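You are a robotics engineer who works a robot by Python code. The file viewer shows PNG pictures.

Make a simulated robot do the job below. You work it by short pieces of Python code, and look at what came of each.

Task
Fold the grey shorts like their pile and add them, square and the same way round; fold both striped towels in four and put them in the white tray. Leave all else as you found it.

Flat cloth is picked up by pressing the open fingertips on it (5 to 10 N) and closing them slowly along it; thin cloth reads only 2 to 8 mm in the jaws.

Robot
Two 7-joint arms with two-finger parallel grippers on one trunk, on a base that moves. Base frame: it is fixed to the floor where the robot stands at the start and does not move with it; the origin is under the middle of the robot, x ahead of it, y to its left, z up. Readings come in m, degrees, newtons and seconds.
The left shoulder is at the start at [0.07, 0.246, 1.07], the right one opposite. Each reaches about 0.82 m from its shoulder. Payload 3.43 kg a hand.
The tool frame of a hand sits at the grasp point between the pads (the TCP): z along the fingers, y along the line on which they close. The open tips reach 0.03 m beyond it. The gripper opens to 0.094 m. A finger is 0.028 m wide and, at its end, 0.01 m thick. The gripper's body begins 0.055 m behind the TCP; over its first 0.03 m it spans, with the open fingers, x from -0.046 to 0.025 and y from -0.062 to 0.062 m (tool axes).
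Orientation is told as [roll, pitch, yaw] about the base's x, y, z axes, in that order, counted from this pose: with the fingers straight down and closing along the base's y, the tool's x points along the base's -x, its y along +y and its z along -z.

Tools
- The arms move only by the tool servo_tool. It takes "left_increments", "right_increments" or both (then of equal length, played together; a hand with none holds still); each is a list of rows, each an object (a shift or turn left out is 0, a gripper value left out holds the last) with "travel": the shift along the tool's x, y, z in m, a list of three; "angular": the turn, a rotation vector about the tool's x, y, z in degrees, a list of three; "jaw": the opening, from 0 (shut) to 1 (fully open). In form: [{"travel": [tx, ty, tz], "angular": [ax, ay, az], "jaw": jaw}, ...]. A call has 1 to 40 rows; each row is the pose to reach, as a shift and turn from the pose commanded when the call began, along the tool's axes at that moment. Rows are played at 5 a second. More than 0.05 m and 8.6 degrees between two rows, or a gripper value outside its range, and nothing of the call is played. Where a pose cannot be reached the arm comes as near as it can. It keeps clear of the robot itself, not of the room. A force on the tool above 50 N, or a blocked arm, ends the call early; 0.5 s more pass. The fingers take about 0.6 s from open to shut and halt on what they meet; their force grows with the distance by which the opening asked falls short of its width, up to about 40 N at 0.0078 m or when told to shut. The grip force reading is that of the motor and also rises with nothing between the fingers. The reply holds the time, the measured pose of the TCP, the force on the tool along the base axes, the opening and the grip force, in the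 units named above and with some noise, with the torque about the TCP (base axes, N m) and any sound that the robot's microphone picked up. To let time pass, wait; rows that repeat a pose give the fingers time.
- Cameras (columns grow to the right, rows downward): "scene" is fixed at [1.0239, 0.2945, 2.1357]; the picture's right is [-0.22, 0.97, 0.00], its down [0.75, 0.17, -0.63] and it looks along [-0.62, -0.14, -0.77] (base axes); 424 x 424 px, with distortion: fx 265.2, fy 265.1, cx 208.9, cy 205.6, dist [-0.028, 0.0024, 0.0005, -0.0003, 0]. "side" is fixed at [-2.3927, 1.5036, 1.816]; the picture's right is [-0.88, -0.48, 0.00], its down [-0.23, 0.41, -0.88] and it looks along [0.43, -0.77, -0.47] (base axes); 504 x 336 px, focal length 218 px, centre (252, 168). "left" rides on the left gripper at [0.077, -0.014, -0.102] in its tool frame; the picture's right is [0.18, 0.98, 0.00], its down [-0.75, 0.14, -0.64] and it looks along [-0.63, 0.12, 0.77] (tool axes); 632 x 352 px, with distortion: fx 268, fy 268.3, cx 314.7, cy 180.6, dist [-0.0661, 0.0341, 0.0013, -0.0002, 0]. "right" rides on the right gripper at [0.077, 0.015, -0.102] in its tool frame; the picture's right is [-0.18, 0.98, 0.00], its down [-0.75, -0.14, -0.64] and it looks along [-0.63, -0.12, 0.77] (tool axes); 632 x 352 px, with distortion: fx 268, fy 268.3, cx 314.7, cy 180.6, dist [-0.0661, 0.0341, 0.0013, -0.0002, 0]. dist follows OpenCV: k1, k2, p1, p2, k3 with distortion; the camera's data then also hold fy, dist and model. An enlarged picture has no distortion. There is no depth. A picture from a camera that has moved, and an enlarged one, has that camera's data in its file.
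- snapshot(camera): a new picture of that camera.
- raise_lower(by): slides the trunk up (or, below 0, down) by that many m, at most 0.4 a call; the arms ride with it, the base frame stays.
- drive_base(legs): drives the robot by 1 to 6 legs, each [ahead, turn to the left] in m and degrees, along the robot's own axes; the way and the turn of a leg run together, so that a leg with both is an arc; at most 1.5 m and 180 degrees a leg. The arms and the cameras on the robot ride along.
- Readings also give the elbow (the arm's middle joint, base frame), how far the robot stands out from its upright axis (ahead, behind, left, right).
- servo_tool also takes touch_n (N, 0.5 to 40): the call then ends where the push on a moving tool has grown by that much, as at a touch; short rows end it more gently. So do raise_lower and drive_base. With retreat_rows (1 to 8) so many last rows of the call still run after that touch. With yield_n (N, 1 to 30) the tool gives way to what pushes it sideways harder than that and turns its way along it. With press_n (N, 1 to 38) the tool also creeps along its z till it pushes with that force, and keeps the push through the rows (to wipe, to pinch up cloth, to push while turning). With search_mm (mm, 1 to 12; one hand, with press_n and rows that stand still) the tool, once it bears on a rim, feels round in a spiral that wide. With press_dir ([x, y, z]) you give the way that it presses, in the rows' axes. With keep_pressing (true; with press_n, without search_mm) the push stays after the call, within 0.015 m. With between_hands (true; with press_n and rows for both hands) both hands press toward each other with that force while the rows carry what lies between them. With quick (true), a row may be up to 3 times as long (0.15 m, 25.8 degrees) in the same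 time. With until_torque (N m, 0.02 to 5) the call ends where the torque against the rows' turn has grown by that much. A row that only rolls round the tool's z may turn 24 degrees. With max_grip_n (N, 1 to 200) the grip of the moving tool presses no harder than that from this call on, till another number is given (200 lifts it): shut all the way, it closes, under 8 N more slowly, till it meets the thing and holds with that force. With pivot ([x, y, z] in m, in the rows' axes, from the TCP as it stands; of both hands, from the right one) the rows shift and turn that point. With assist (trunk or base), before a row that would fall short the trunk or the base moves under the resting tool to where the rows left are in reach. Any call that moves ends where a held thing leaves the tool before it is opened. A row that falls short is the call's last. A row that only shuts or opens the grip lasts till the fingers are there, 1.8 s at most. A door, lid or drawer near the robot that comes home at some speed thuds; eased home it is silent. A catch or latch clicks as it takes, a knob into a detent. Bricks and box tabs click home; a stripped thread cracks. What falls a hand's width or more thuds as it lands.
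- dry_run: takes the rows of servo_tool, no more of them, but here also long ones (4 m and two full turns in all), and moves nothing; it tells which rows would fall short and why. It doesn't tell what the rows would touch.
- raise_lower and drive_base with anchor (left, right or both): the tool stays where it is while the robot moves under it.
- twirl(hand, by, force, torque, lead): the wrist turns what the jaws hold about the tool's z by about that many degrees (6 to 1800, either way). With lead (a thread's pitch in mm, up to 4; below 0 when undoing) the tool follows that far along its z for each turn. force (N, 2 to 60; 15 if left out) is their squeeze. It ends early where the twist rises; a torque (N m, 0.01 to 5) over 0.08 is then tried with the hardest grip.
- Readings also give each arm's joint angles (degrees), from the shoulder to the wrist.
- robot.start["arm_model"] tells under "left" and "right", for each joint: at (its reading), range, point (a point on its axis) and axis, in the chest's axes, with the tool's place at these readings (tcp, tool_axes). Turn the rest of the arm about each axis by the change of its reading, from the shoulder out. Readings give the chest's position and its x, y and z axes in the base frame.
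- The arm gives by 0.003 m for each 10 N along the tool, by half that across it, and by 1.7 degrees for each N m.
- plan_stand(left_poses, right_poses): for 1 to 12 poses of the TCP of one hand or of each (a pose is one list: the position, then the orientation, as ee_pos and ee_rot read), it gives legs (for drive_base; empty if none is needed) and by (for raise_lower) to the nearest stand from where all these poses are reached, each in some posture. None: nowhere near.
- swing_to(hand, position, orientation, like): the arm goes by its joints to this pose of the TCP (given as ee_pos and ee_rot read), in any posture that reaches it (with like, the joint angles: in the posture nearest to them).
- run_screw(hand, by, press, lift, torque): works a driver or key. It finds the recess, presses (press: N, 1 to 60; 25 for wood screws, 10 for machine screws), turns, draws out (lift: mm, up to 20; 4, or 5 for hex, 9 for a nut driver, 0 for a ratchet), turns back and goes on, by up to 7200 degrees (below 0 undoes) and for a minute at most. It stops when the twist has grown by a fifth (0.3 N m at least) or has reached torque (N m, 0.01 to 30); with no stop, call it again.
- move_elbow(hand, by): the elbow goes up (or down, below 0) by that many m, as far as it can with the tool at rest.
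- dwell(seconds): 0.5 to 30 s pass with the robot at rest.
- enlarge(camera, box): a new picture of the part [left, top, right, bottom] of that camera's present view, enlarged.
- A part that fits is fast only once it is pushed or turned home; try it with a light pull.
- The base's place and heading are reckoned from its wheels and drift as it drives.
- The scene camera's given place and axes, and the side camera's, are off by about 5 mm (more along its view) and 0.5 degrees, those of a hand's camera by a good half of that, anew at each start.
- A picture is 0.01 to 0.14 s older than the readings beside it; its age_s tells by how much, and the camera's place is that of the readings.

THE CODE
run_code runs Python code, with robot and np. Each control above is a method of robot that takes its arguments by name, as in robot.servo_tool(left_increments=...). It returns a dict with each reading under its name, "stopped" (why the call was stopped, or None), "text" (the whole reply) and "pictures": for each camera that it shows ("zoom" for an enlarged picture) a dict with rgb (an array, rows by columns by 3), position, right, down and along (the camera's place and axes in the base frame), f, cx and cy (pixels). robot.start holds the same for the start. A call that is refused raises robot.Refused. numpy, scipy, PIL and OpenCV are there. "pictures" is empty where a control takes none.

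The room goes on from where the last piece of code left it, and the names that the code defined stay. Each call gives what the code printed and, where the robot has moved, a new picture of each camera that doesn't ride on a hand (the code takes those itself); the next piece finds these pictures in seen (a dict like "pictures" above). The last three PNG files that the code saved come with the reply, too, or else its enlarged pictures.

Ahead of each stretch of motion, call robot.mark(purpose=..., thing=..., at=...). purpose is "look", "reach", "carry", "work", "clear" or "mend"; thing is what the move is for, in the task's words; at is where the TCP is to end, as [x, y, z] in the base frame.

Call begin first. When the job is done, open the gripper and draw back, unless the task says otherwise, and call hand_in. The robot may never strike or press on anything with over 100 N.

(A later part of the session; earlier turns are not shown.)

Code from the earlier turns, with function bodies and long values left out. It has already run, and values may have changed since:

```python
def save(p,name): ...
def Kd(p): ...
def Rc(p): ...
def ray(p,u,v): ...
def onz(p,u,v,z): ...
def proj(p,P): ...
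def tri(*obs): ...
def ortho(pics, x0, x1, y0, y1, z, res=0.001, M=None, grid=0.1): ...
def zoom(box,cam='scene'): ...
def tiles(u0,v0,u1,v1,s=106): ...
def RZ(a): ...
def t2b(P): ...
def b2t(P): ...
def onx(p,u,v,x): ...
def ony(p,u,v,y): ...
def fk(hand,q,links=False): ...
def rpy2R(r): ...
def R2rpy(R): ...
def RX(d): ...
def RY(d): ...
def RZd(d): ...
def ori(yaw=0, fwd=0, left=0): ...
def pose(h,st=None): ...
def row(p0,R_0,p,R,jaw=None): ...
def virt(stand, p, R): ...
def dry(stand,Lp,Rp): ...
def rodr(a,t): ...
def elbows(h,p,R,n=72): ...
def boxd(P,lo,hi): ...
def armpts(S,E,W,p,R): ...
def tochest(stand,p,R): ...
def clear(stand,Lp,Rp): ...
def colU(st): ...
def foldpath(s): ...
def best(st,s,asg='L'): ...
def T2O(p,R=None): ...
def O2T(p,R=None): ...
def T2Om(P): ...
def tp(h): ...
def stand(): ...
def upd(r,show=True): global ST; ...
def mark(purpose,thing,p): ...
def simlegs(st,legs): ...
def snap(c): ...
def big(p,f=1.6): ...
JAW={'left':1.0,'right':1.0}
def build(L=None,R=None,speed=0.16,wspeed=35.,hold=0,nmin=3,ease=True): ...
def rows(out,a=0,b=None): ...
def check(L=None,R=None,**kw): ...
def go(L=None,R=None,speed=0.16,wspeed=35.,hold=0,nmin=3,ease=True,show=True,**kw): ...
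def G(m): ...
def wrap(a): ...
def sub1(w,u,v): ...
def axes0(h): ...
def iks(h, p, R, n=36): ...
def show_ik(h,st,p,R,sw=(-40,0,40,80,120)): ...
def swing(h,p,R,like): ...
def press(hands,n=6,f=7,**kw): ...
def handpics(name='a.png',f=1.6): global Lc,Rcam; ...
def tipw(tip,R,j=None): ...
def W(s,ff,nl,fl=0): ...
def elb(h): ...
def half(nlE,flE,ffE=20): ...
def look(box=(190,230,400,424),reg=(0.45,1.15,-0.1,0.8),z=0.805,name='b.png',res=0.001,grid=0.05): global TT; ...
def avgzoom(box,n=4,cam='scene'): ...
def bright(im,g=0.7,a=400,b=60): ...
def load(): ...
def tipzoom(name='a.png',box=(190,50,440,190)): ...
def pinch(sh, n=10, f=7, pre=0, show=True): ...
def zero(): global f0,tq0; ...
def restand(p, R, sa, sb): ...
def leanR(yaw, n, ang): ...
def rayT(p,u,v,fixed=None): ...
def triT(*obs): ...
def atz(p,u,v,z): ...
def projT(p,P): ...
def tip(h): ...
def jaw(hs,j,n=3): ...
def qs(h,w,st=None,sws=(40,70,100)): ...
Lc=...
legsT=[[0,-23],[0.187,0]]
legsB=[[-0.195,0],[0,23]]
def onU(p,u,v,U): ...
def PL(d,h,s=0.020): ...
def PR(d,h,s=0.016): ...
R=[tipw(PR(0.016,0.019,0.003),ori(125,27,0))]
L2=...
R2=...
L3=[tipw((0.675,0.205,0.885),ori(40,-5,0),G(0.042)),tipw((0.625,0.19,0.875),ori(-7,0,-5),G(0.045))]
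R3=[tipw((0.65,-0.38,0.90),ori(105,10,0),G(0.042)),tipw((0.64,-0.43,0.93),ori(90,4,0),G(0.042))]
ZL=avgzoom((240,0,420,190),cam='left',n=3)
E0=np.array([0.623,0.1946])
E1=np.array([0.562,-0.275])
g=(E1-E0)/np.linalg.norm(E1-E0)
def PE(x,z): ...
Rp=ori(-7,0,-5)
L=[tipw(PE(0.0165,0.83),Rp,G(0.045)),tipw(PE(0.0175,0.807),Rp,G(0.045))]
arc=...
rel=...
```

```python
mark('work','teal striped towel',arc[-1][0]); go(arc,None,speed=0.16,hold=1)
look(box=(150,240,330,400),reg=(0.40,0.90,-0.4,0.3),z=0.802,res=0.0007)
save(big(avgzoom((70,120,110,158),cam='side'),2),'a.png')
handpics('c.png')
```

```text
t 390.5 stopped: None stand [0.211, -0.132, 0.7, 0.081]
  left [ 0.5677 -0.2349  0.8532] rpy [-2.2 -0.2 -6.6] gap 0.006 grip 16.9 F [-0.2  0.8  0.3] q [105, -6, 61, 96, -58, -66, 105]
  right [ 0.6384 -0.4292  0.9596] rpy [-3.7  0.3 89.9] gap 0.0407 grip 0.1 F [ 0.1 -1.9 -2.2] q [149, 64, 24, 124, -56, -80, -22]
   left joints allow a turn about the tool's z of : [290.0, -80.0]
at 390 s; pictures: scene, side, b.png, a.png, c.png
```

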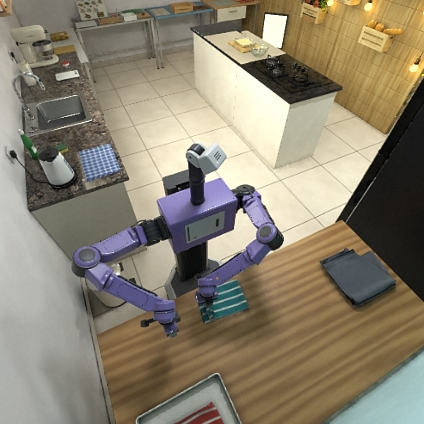

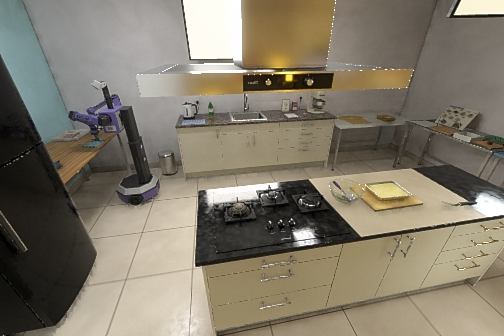

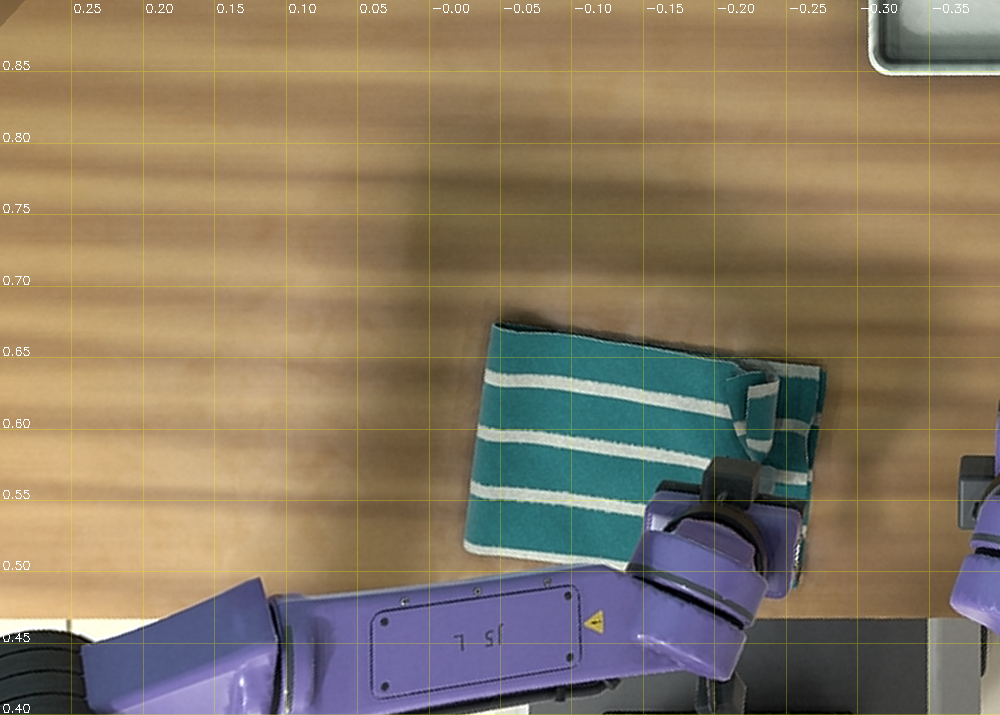

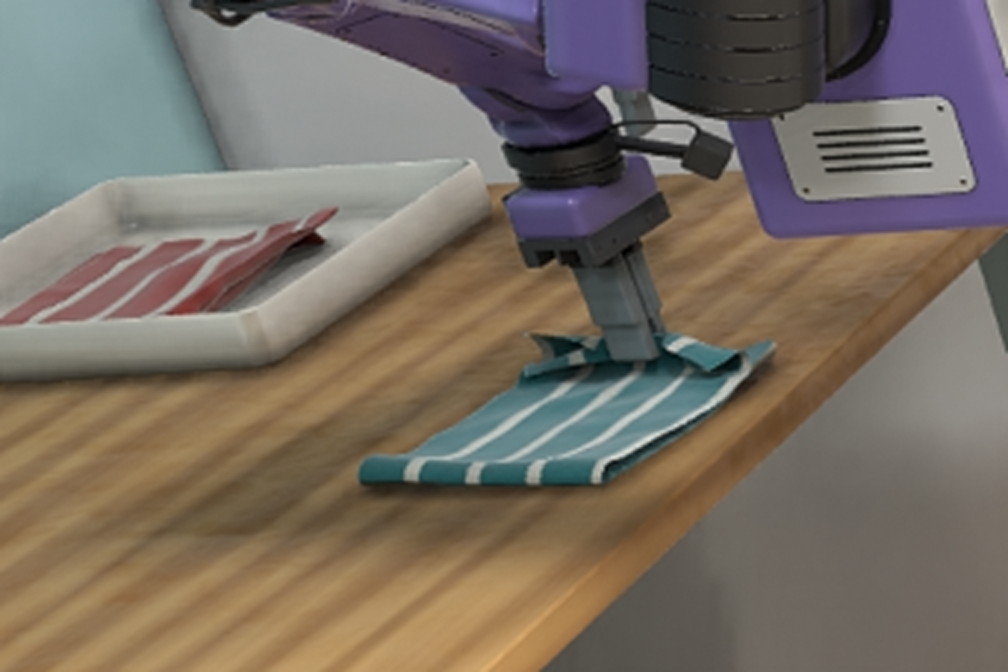

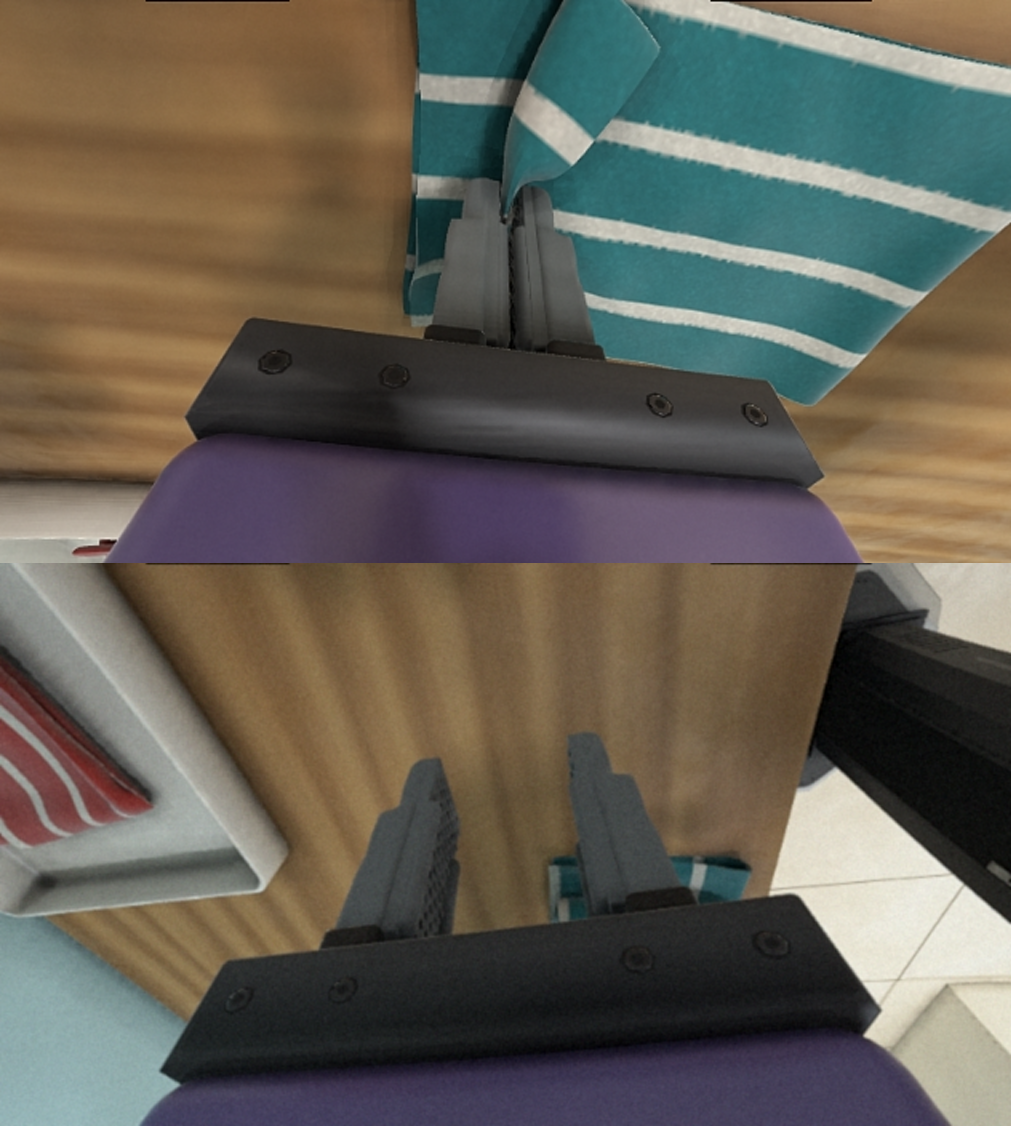

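```python
if check(rel,None,speed=0.06,wspeed=25):
    mark('clear','teal striped towel',rel[-1][0]); go(rel,None,speed=0.06,wspeed=25,hold=1)
    look(box=(150,240,330,400),reg=(0.40,0.90,-0.4,0.3),z=0.802,res=0.0007)
    save(big(avgzoom((70,120,110,158),cam='side'),2),'a.png')
    handpics('c.png')
```

```text
12 rows: every row is in reach
t 393.3 stopped: None stand [0.211, -0.132, 0.7, 0.081]
  left [ 0.5573 -0.3027  0.8888] rpy [-15.4  -1.8  -7.1] gap 0.0351 grip 0.0 F [-0.7 -0.4 -0.9] q [104, -7, 67, 94, -63, -58, 104]
  right [ 0.6384 -0.4293  0.9595] rpy [-3.7  0.3 89.9] gap 0.0407 grip 0.0 F [-0.2 -1.7 -1.7] q [149, 64, 24, 124, -56, -80, -22]
   left joints allow a turn about the tool's z of : [280.0, -80.0]
at 393 s; pictures: scene, side, b.png, a.png, c.png
```

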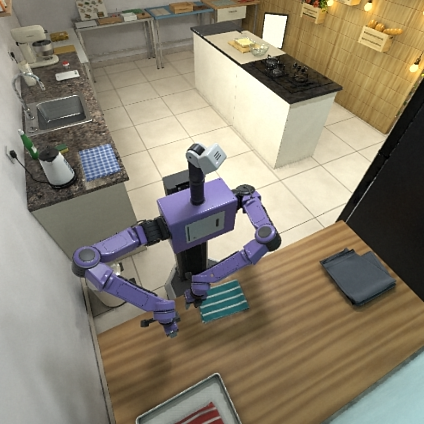

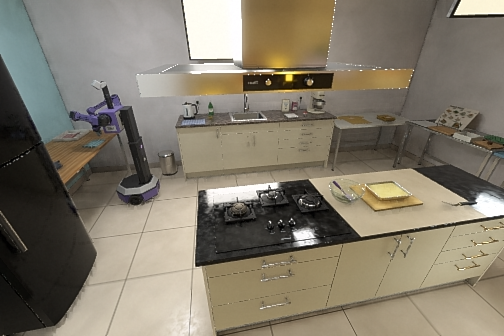

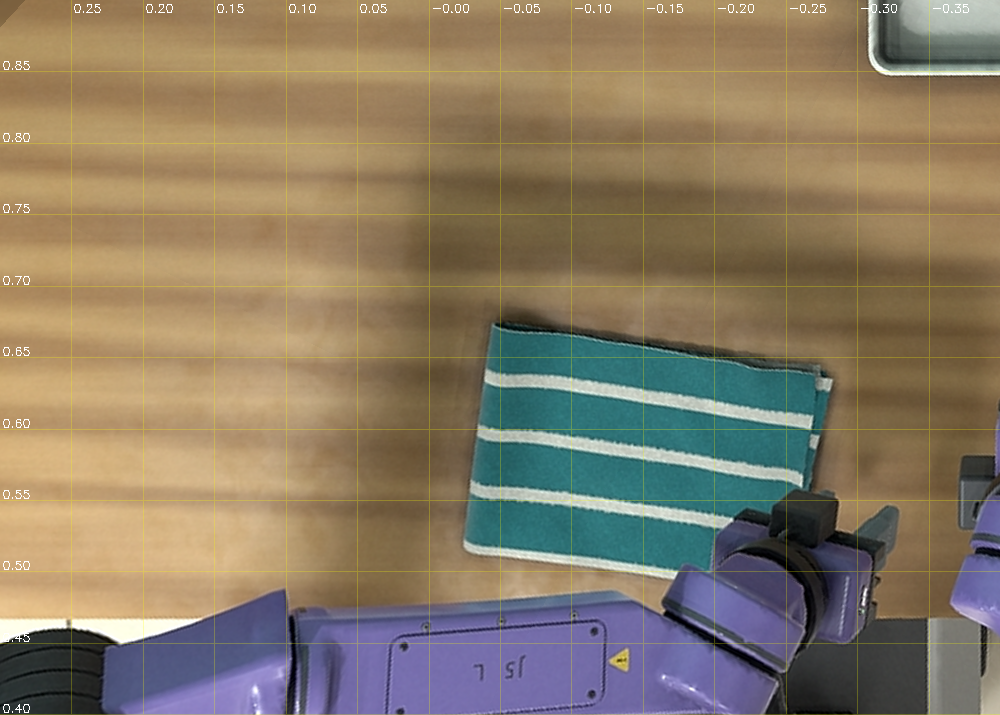

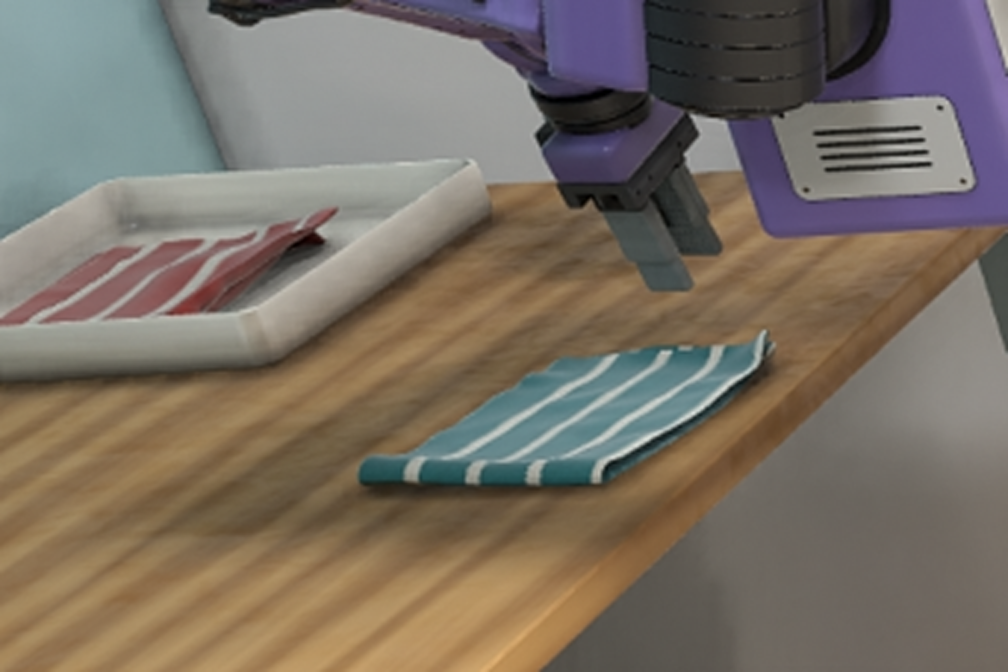

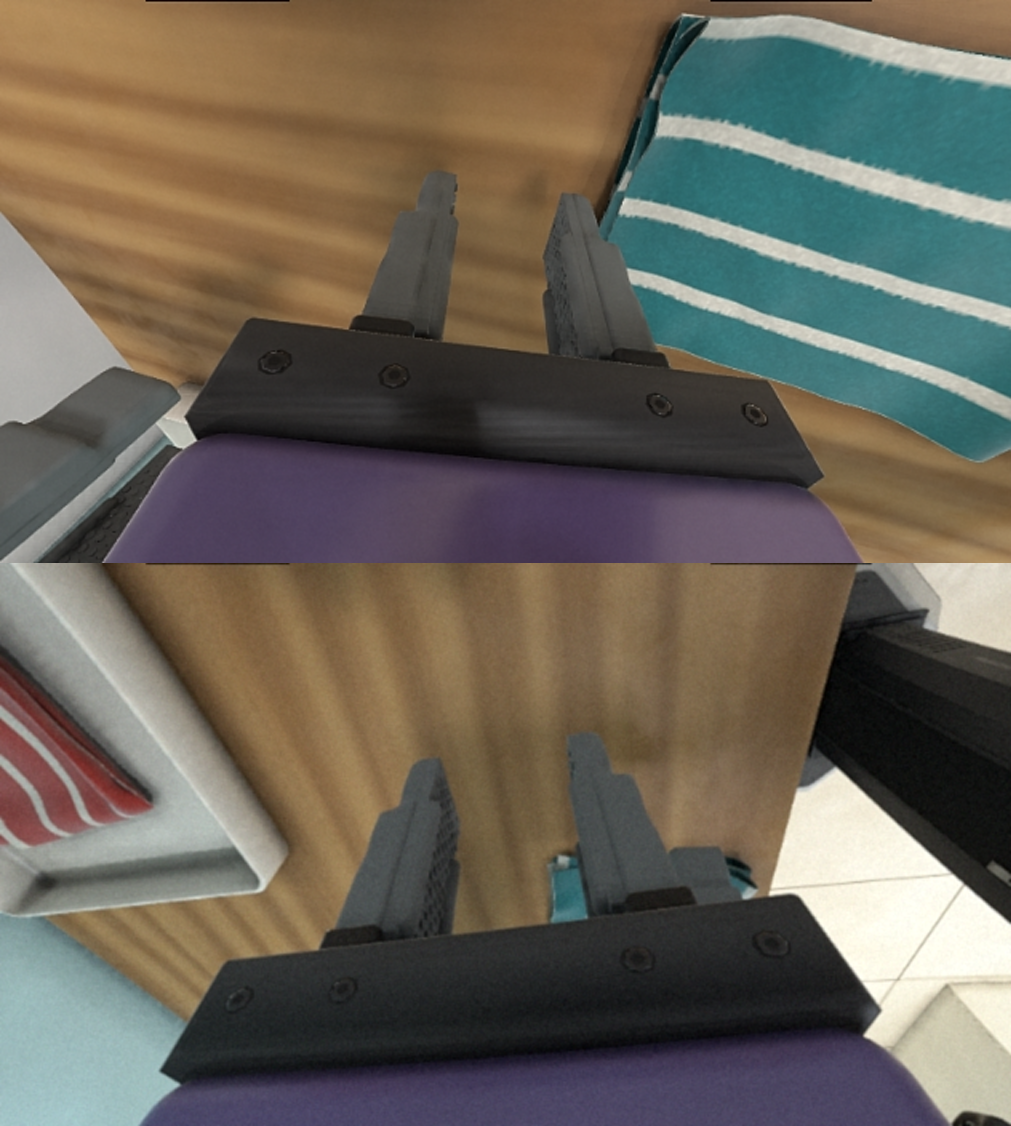

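```python
for u,v in [(683,15),(800,16),(1011,58),(975,461)]: print(atz(Lc,u/1.6,v/1.6,0.812).round(4))
NL=np.array([0.517,-0.029]); NR=np.array([0.490,-0.263]); e=(NL-NR)/np.linalg.norm(NL-NR); n_=np.array([e[1],-e[0]]); sk=-np.degrees(np.arctan2(e[0],e[1])); M=(NL+NR)/2; print(sk,np.linalg.norm(NL-NR))
def PN(s,d,z): return np.r_[M+s*e+d*n_,z]
RL=ori(-90+sk,4.5,0); RR=ori(90+sk,4.5,0)
L=[tipw((0.555,-0.20,0.885),ori(-45,2,-8),G(0.04)),tipw(PN(0.0785,0.018,0.868),RL,G(0.044))]
R=[tipw((0.60,-0.39,0.91),ori(88,4,0),G(0.044)),tipw(PN(-0.0785,0.018,0.868),RR,G(0.044))]
if check(L+[tipw(PN(0.0785,0.016,0.806),RL)],R+[tipw(PN(-0.0785,0.016,0.806),RR)],speed=0.15,wspeed=40):
    mark('reach','teal striped towel',PN(0.0785,0.016,0.836)); go(L,R,speed=0.15,wspeed=40,hold=1)
    handpics('c.png')
```

```text
[ 0.494 -0.265  0.812]
[ 0.4909 -0.2299  0.812 ]
[ 0.4976 -0.1706  0.812 ]
[ 0.6733 -0.0602  0.812 ]
-6.581944655178018 0.23555254190944322
16 rows: every row is in reach
t 396.6 stopped: None stand [0.211, -0.132, 0.7, 0.081]
  left [ 0.527  -0.0696  0.8963] rpy [  4.6   0.2 -96.6] gap 0.0442 grip 0.0 F [-1.1 -0.7 -0.2] q [107, 30, 64, 133, -73, -80, 27]
  right [ 0.5099 -0.2259  0.8985] rpy [-4.8 -0.7 83.4] gap 0.0438 grip 0.0 F [-0.4 -2.1 -2. ] q [130, 25, 45, 141, -74, -57, 35]
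   left joints allow a turn about the tool's z of : [200.0, -210.0]
   right joints allow a turn about the tool's z of : [220.0, -210.0]
at 397 s; pictures: scene, side, c.png
```

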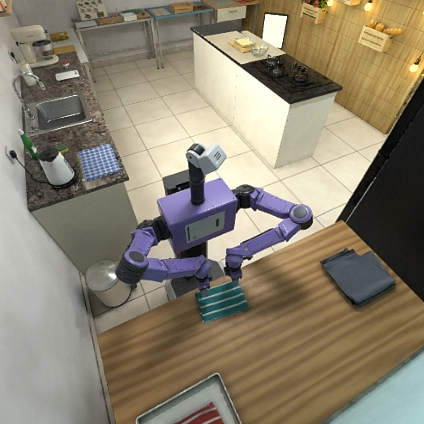

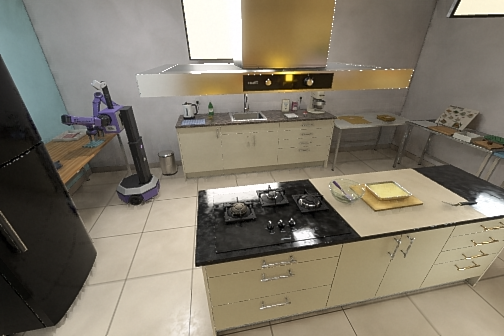

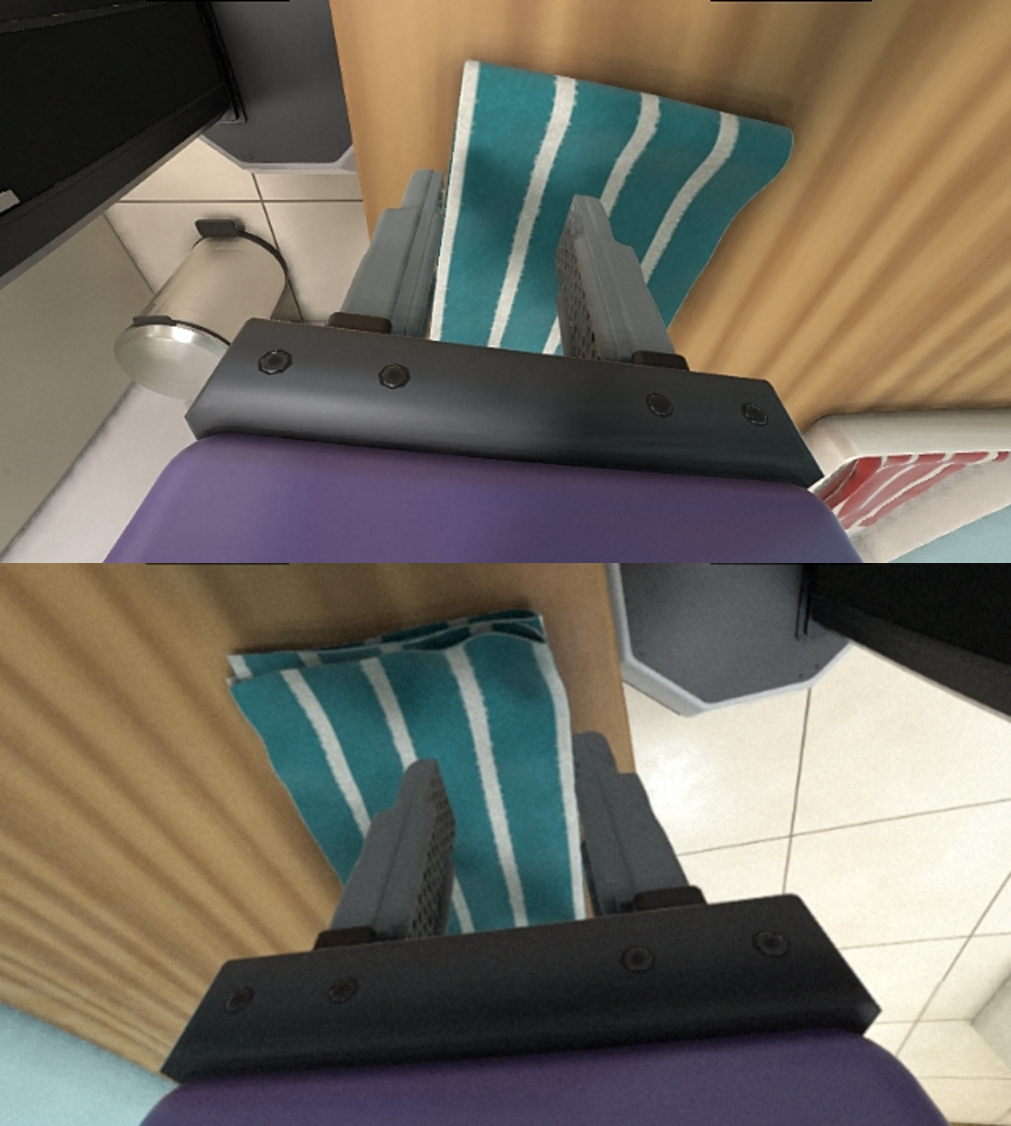

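```python
for z in (0.806,0.816):
    print('L',[atz(Lc,u/1.6,v/1.6,z)[:2].round(4) for u,v in [(465,63),(455,130),(445,200),(438,270),(431,338)]])
    print('R',[atz(Rcam,u/1.6,(v-563)/1.6,z)[:2].round(4) for u,v in [(542,614),(553,660),(569,700),(578,800),(585,915)]])
print('table edge',atz(Rcam,632/1.6,(760-563)/1.6,0.8),atz(Lc,362/1.6,200/1.6,0.8))
print(PN(0.0785,0,0),PN(-0.0785,0,0))
save(big(avgzoom((120,355,260,424)),2),'a.png')
```

```text
L [array([ 0.5156, -0.0319]), array([ 0.5117, -0.0597]), array([ 0.5068, -0.0949]), array([ 0.5022, -0.1388]), array([ 0.4962, -0.194 ])]
R [array([ 0.4905, -0.2623]), array([ 0.4904, -0.2434]), array([ 0.4875, -0.2243]), array([ 0.4941, -0.1694]), array([ 0.507 , -0.0763])]
L [array([ 0.5155, -0.0297]), array([ 0.5117, -0.0561]), array([ 0.5071, -0.0894]), array([ 0.5028, -0.131 ]), array([ 0.4971, -0.1833])]
R [array([ 0.4898, -0.2643]), array([ 0.4898, -0.2464]), array([ 0.487 , -0.2283]), array([ 0.4932, -0.1762]), array([ 0.5055, -0.088 ])]
table edge [ 0.4633 -0.1829  0.8   ] [ 0.465  -0.0991  0.8   ]
[ 0.5125 -0.068   0.    ] [ 0.4945 -0.224   0.    ]
at 397 s; pictures: a.png
```

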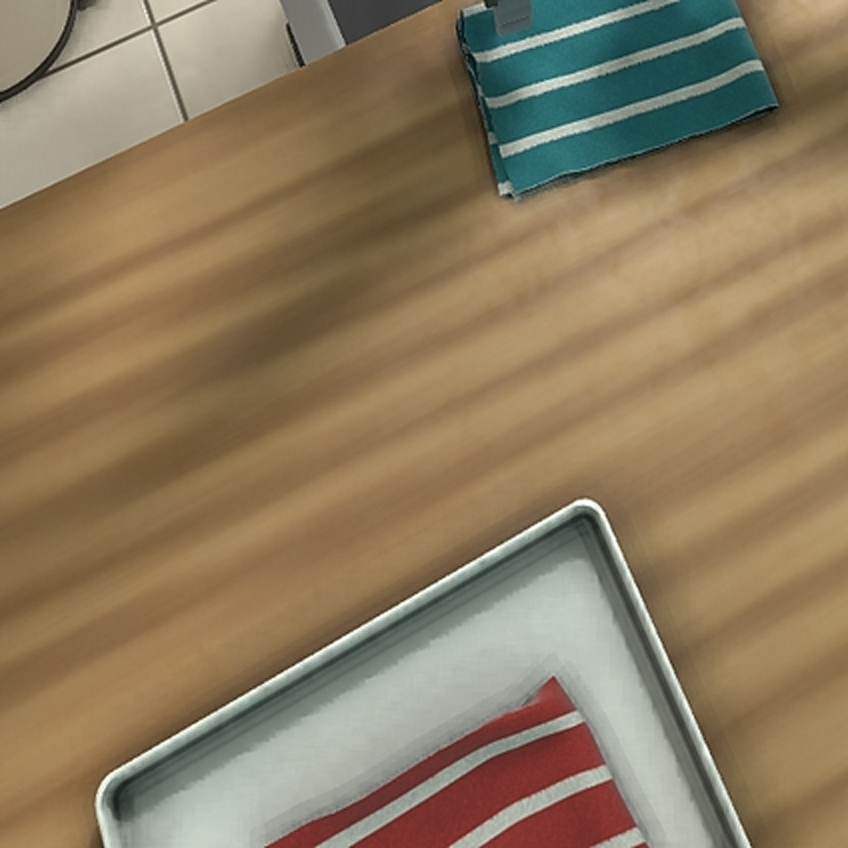

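```python
pl=np.array([0.527,-0.0715]); pr=np.array([0.5048,-0.2255])
L=[tipw(np.r_[pl,0.83],RL),tipw(np.r_[pl,0.8075],RL)]; R=[tipw(np.r_[pr,0.83],RR),tipw(np.r_[pr,0.8075],RR)]
if check(L,R,speed=0.07):
    mark('reach','teal striped towel',L[-1][0]); go(L,R,speed=0.07,show=False)
    press(['left','right'],n=6,f=8)
    handpics('a.png')
    print(tip('left'),tip('right'))
```

```text
7 rows: every row is in reach
t 399.9 stopped: None stand [0.211, -0.132, 0.7, 0.08]
  left [ 0.525  -0.0712  0.8331] rpy [  4.5   0.4 -96.5] gap 0.044 grip 0.0 F [-0.4  1.5  8.1] q [99, 26, 58, 129, -85, -76, 29]
  right [ 0.5024 -0.2252  0.832 ] rpy [-4.1 -0.2 83.4] gap 0.0437 grip 0.1 F [ 0.6 -3.6  9.8] q [120, 18, 40, 137, -89, -52, 44]
   left_mean force : [-0.83, 0.33, 5.43]
   right_mean force : [1.88, -2.14, 5.17]
   left joints allow a turn about the tool's z of : [200.0, -140.0]
   right joints allow a turn about the tool's z of : [120.0, -210.0]
[ 0.5274 -0.0713  0.8032] [ 0.5045 -0.2254  0.8021]
at 400 s; pictures: scene, side, a.png
```

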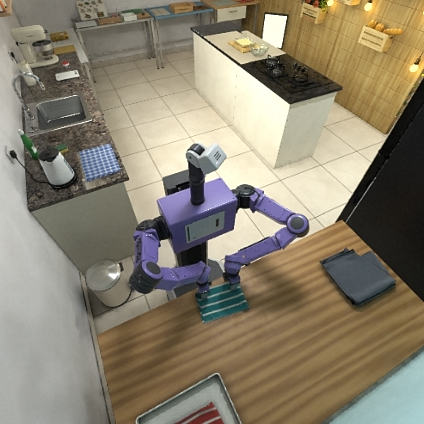

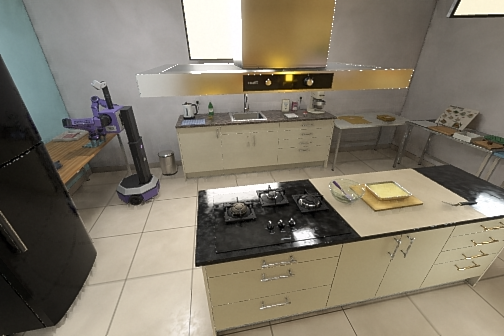

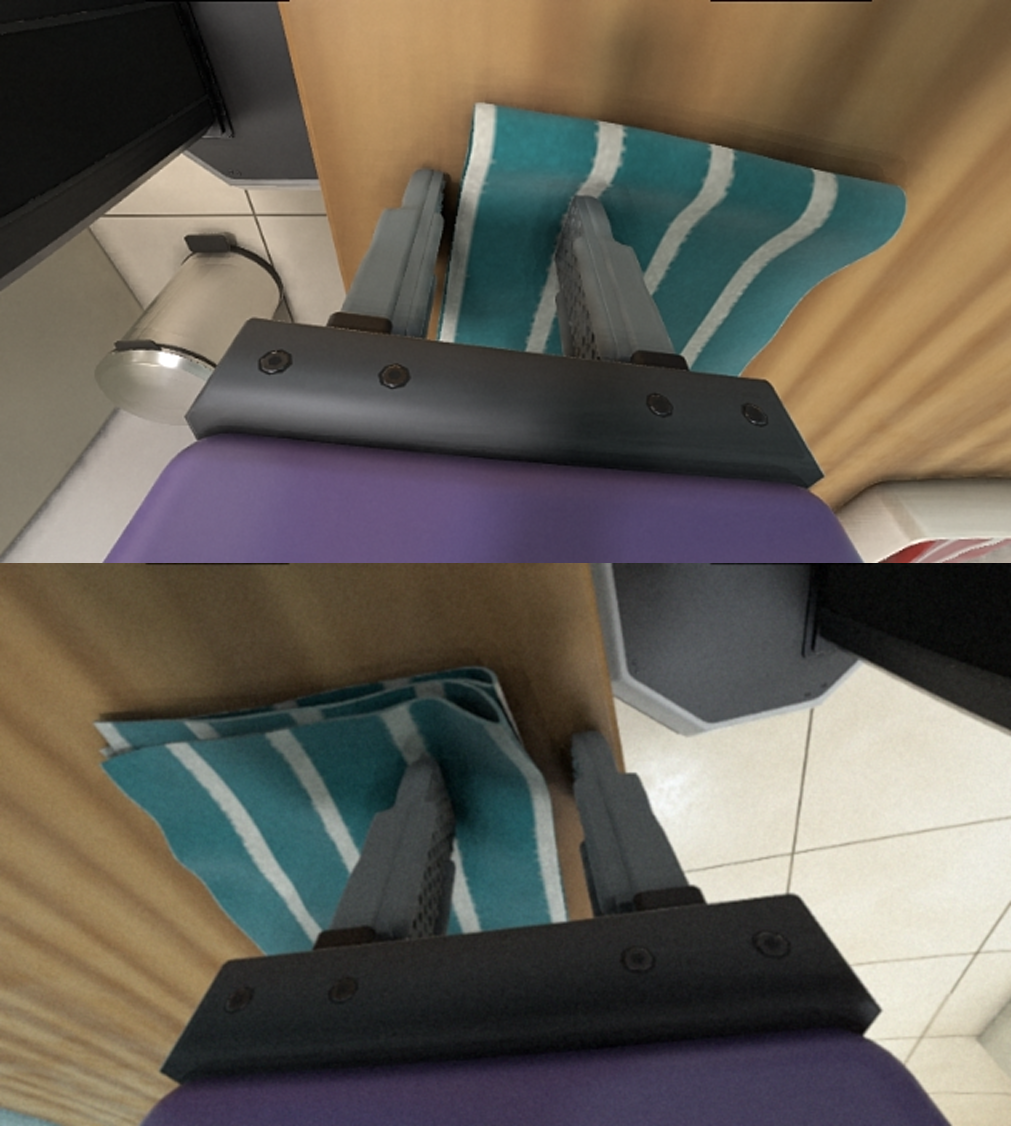

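```python
sh=np.r_[0.016*n_,0]
pinch({'left':sh,'right':sh},n=10,f=8)
handpics('a.png'); look(box=(150,240,330,400),reg=(0.40,0.90,-0.4,0.3),z=0.802,res=0.0007)
print(tip('left'),tip('right'))
print(legsT,legsB)
```

```text
t 407.4 stopped: None stand [0.211, -0.132, 0.7, 0.08]
  left [ 0.5398 -0.074   0.8336] rpy [  4.8   0.2 -96.7] gap 0.0078 grip 35.7 F [-3.2 -1.4  8.1] q [99, 26, 59, 126, -84, -75, 26]
  right [ 0.5169 -0.2265  0.8327] rpy [-4.4 -0.5 83.5] gap 0.0067 grip 13.0 F [-3.1 -0.5  6.6] q [120, 19, 39, 135, -88, -51, 40]
   left_mean force : [-1.55, -3.19, 7.71]
   right_mean force : [-1.91, -2.5, 7.7]
   left joints allow a turn about the tool's z of : [200.0, -150.0]
   right joints allow a turn about the tool's z of : [130.0, -210.0]
[ 0.5423 -0.0742  0.8037] [ 0.5192 -0.2265  0.8028]
[[0, -23], [0.187, 0]] [[-0.195, 0], [0, 23]]
at 407 s; pictures: scene, side, a.png, b.png
```

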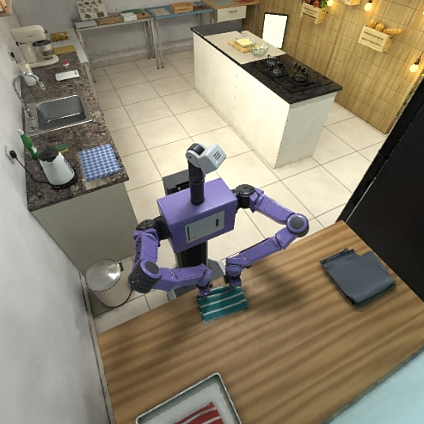

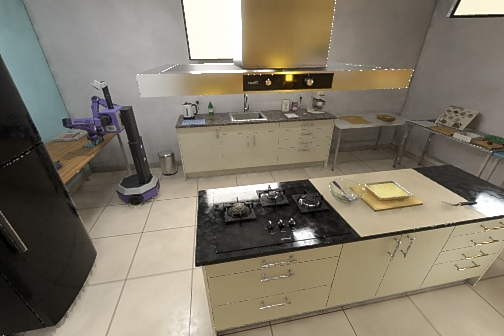

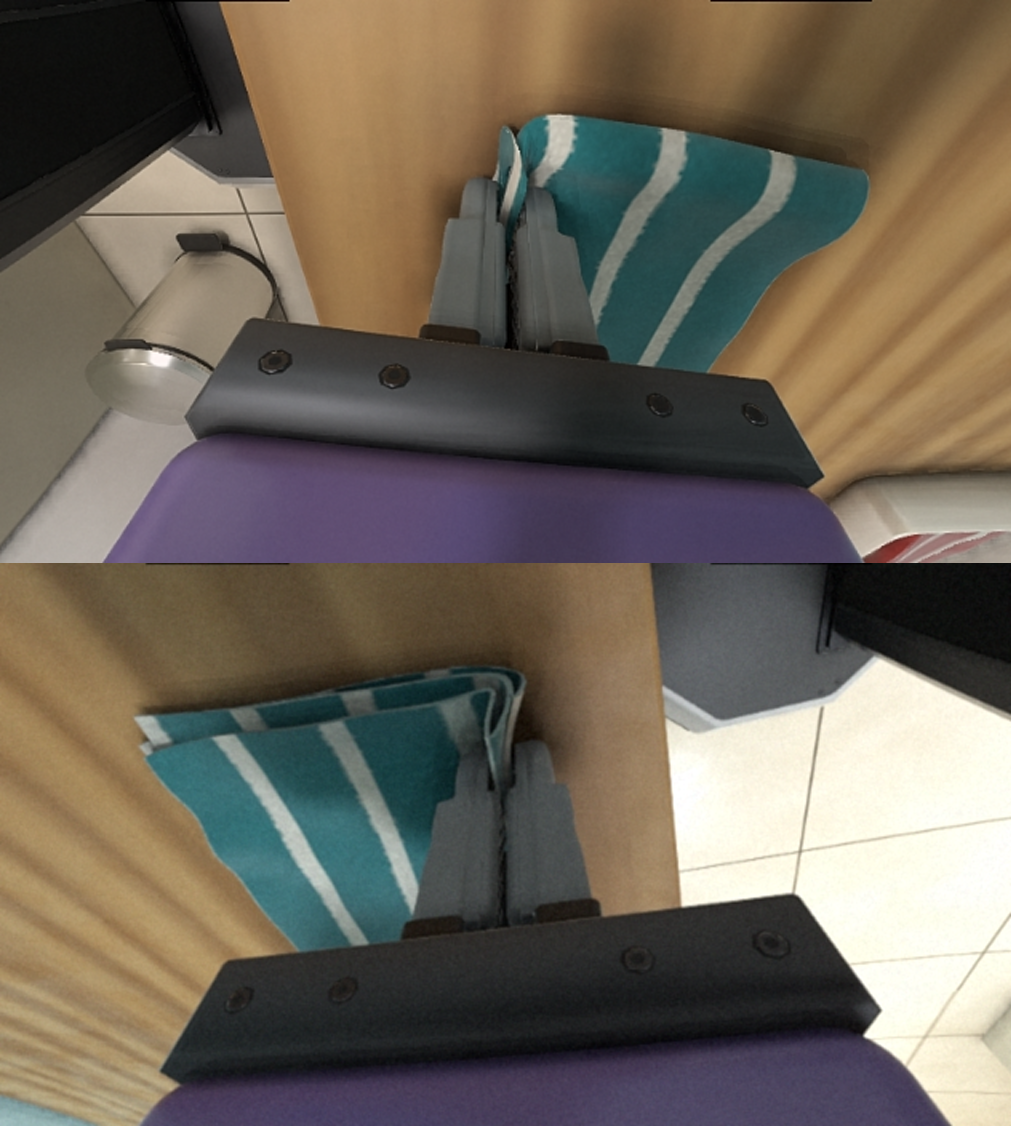

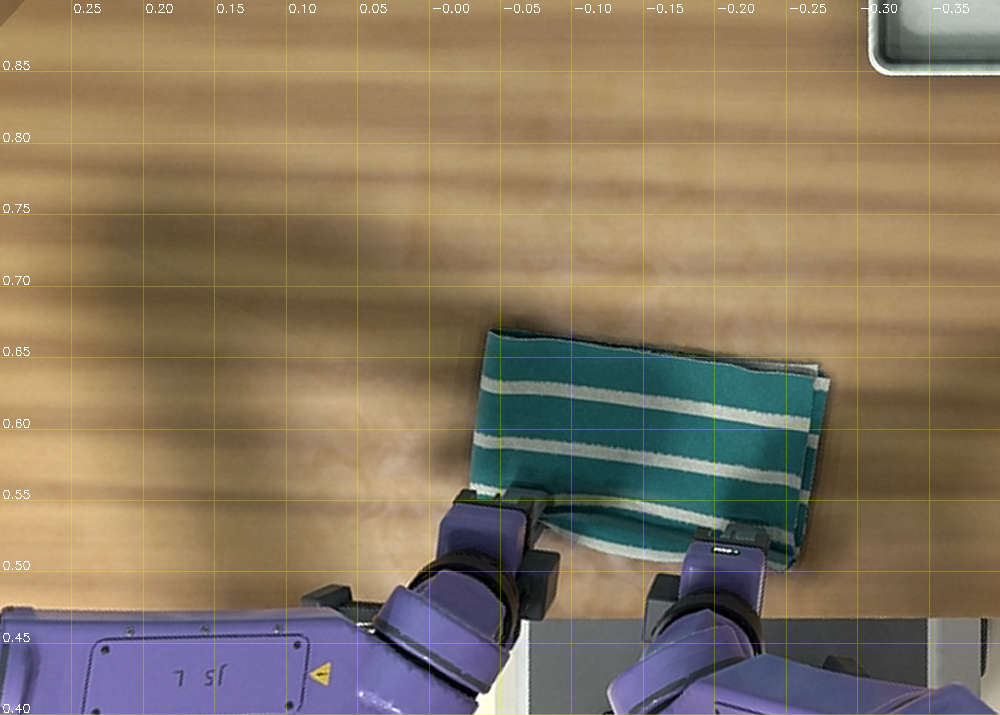

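```python
sa=stand(); sb=simlegs(sa,legsT); print(sa,sb)
def pair(U,z,f,Vc=-0.493,yaw=0.):
    Z=RZd(yaw); c=np.array([U,Vc,z]); o=Z@np.array([0.002,0.077,0])
    return (c+o,Z@ori(-90,f,0)),(c-o,Z@ori(90,f,0))
c0=(tip('left')+tip('right'))/2
W=[pair(c0[0]+du,z,f,c0[1]+dv,y) for du,dv,z,f,y in [(0.008,-0.001,0.86,6,-6.8),(0.045,-0.005,0.915,10,-6.8),(0.11,-0.01,0.957,16,-5),(0.22,-0.005,1.005,25,4)]]
fl,fr=pair(1.05,1.05,38); W.append((restand(*fl,sa,sb),restand(*fr,sa,sb))); print(W[-1][0][0],W[-1][1][0])
L=[tipw(*w[0]) for w in W]; R=[tipw(*w[1]) for w in W]
if check(L,R,speed=0.14):
    mark('carry','teal striped towel',tipw(*fl)[0]); go(L,R,speed=0.14,hold=1)
    handpics('c.png'); save(big(avgzoom((40,110,100,160),cam='side'),2),'a.png')
```

```text
(np.float64(0.211), np.float64(-0.132), np.float64(0.7), 0.08) (np.float64(0.38401421733814106), np.float64(-0.20295830183192487), np.float64(-22.29999999999994))
[ 0.9091 -0.0671  1.05  ] [ 0.9656 -0.2104  1.05  ]
22 rows: every row is in reach
t 412.6 stopped: None stand [0.211, -0.132, 0.7, 0.081]
  left [ 0.8956 -0.0738  1.069 ] rpy [ 37.9   0.4 -67. ] gap 0.0055 grip 26.1 F [-0.2  0.2 -0.1] q [111, 5, 67, 61, -73, -88, 16]
  right [ 0.9519 -0.2179  1.0694] rpy [-38.    0.  112.9] gap 0.0064 grip 12.8 F [ 0.  -2.5 -1.5] q [109, 18, 66, 57, -60, -57, -58]
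   left joints allow a turn about the tool's z of : [190.0, -160.0]
   right joints allow a turn about the tool's z of : [280.0, -110.0]
at 414 s; pictures: scene, side, c.png, a.png
```

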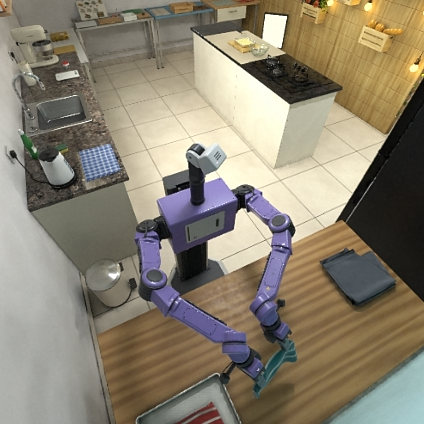

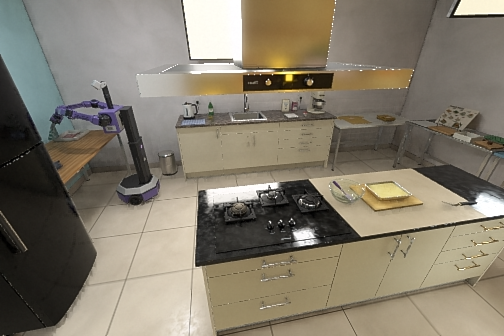

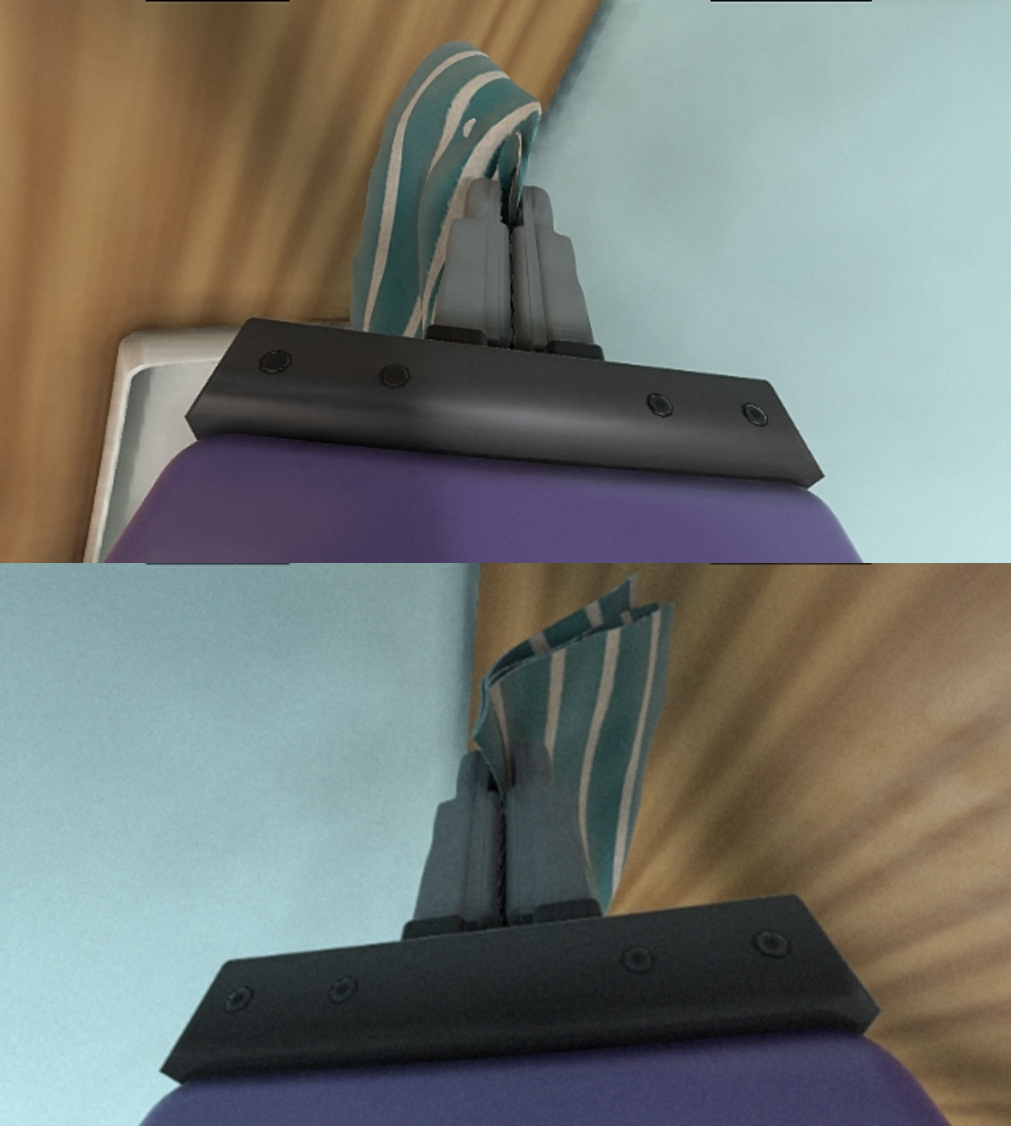

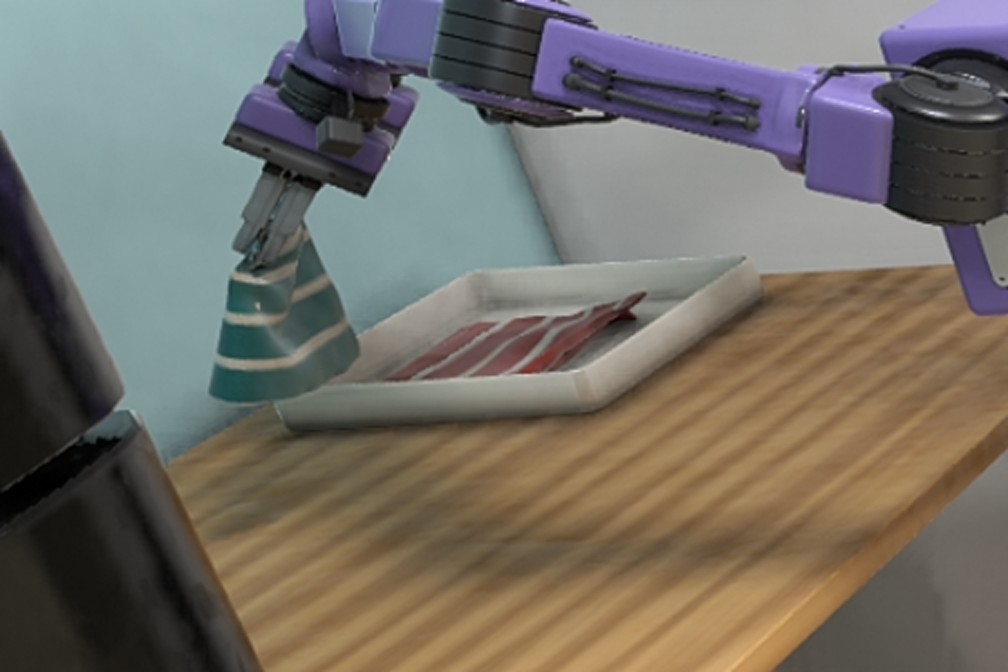

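```python
mark('carry','teal striped towel',tipw(*fl)[0])
r=upd(robot.drive_base(legs=legsT))
print(stand(),tip('left'),tip('right'))
handpics('c.png'); save(big(avgzoom((40,110,100,160),cam='side'),2),'a.png')
```

```text
t 416.8 stopped: None stand [0.38, -0.202, -22.5, 0.081]
  left [ 1.0349 -0.4243  1.0676] rpy [ 37.8   0.4 -90.3] gap 0.0055 grip 26.6 F [0.2 0.6 0.9] q [111, 5, 67, 61, -73, -88, 16]
  right [ 1.0293 -0.5792  1.068 ] rpy [-37.9   0.   89.5] gap 0.0064 grip 11.7 F [-0.8 -3.1 -2. ] q [109, 18, 66, 57, -60, -57, -58]
(np.float64(0.38), np.float64(-0.202), np.float64(-22.5), 0.081) [ 1.0533 -0.4242  1.0439] [ 1.0477 -0.5794  1.0443]
at 418 s; pictures: scene, side, c.png, a.png
```

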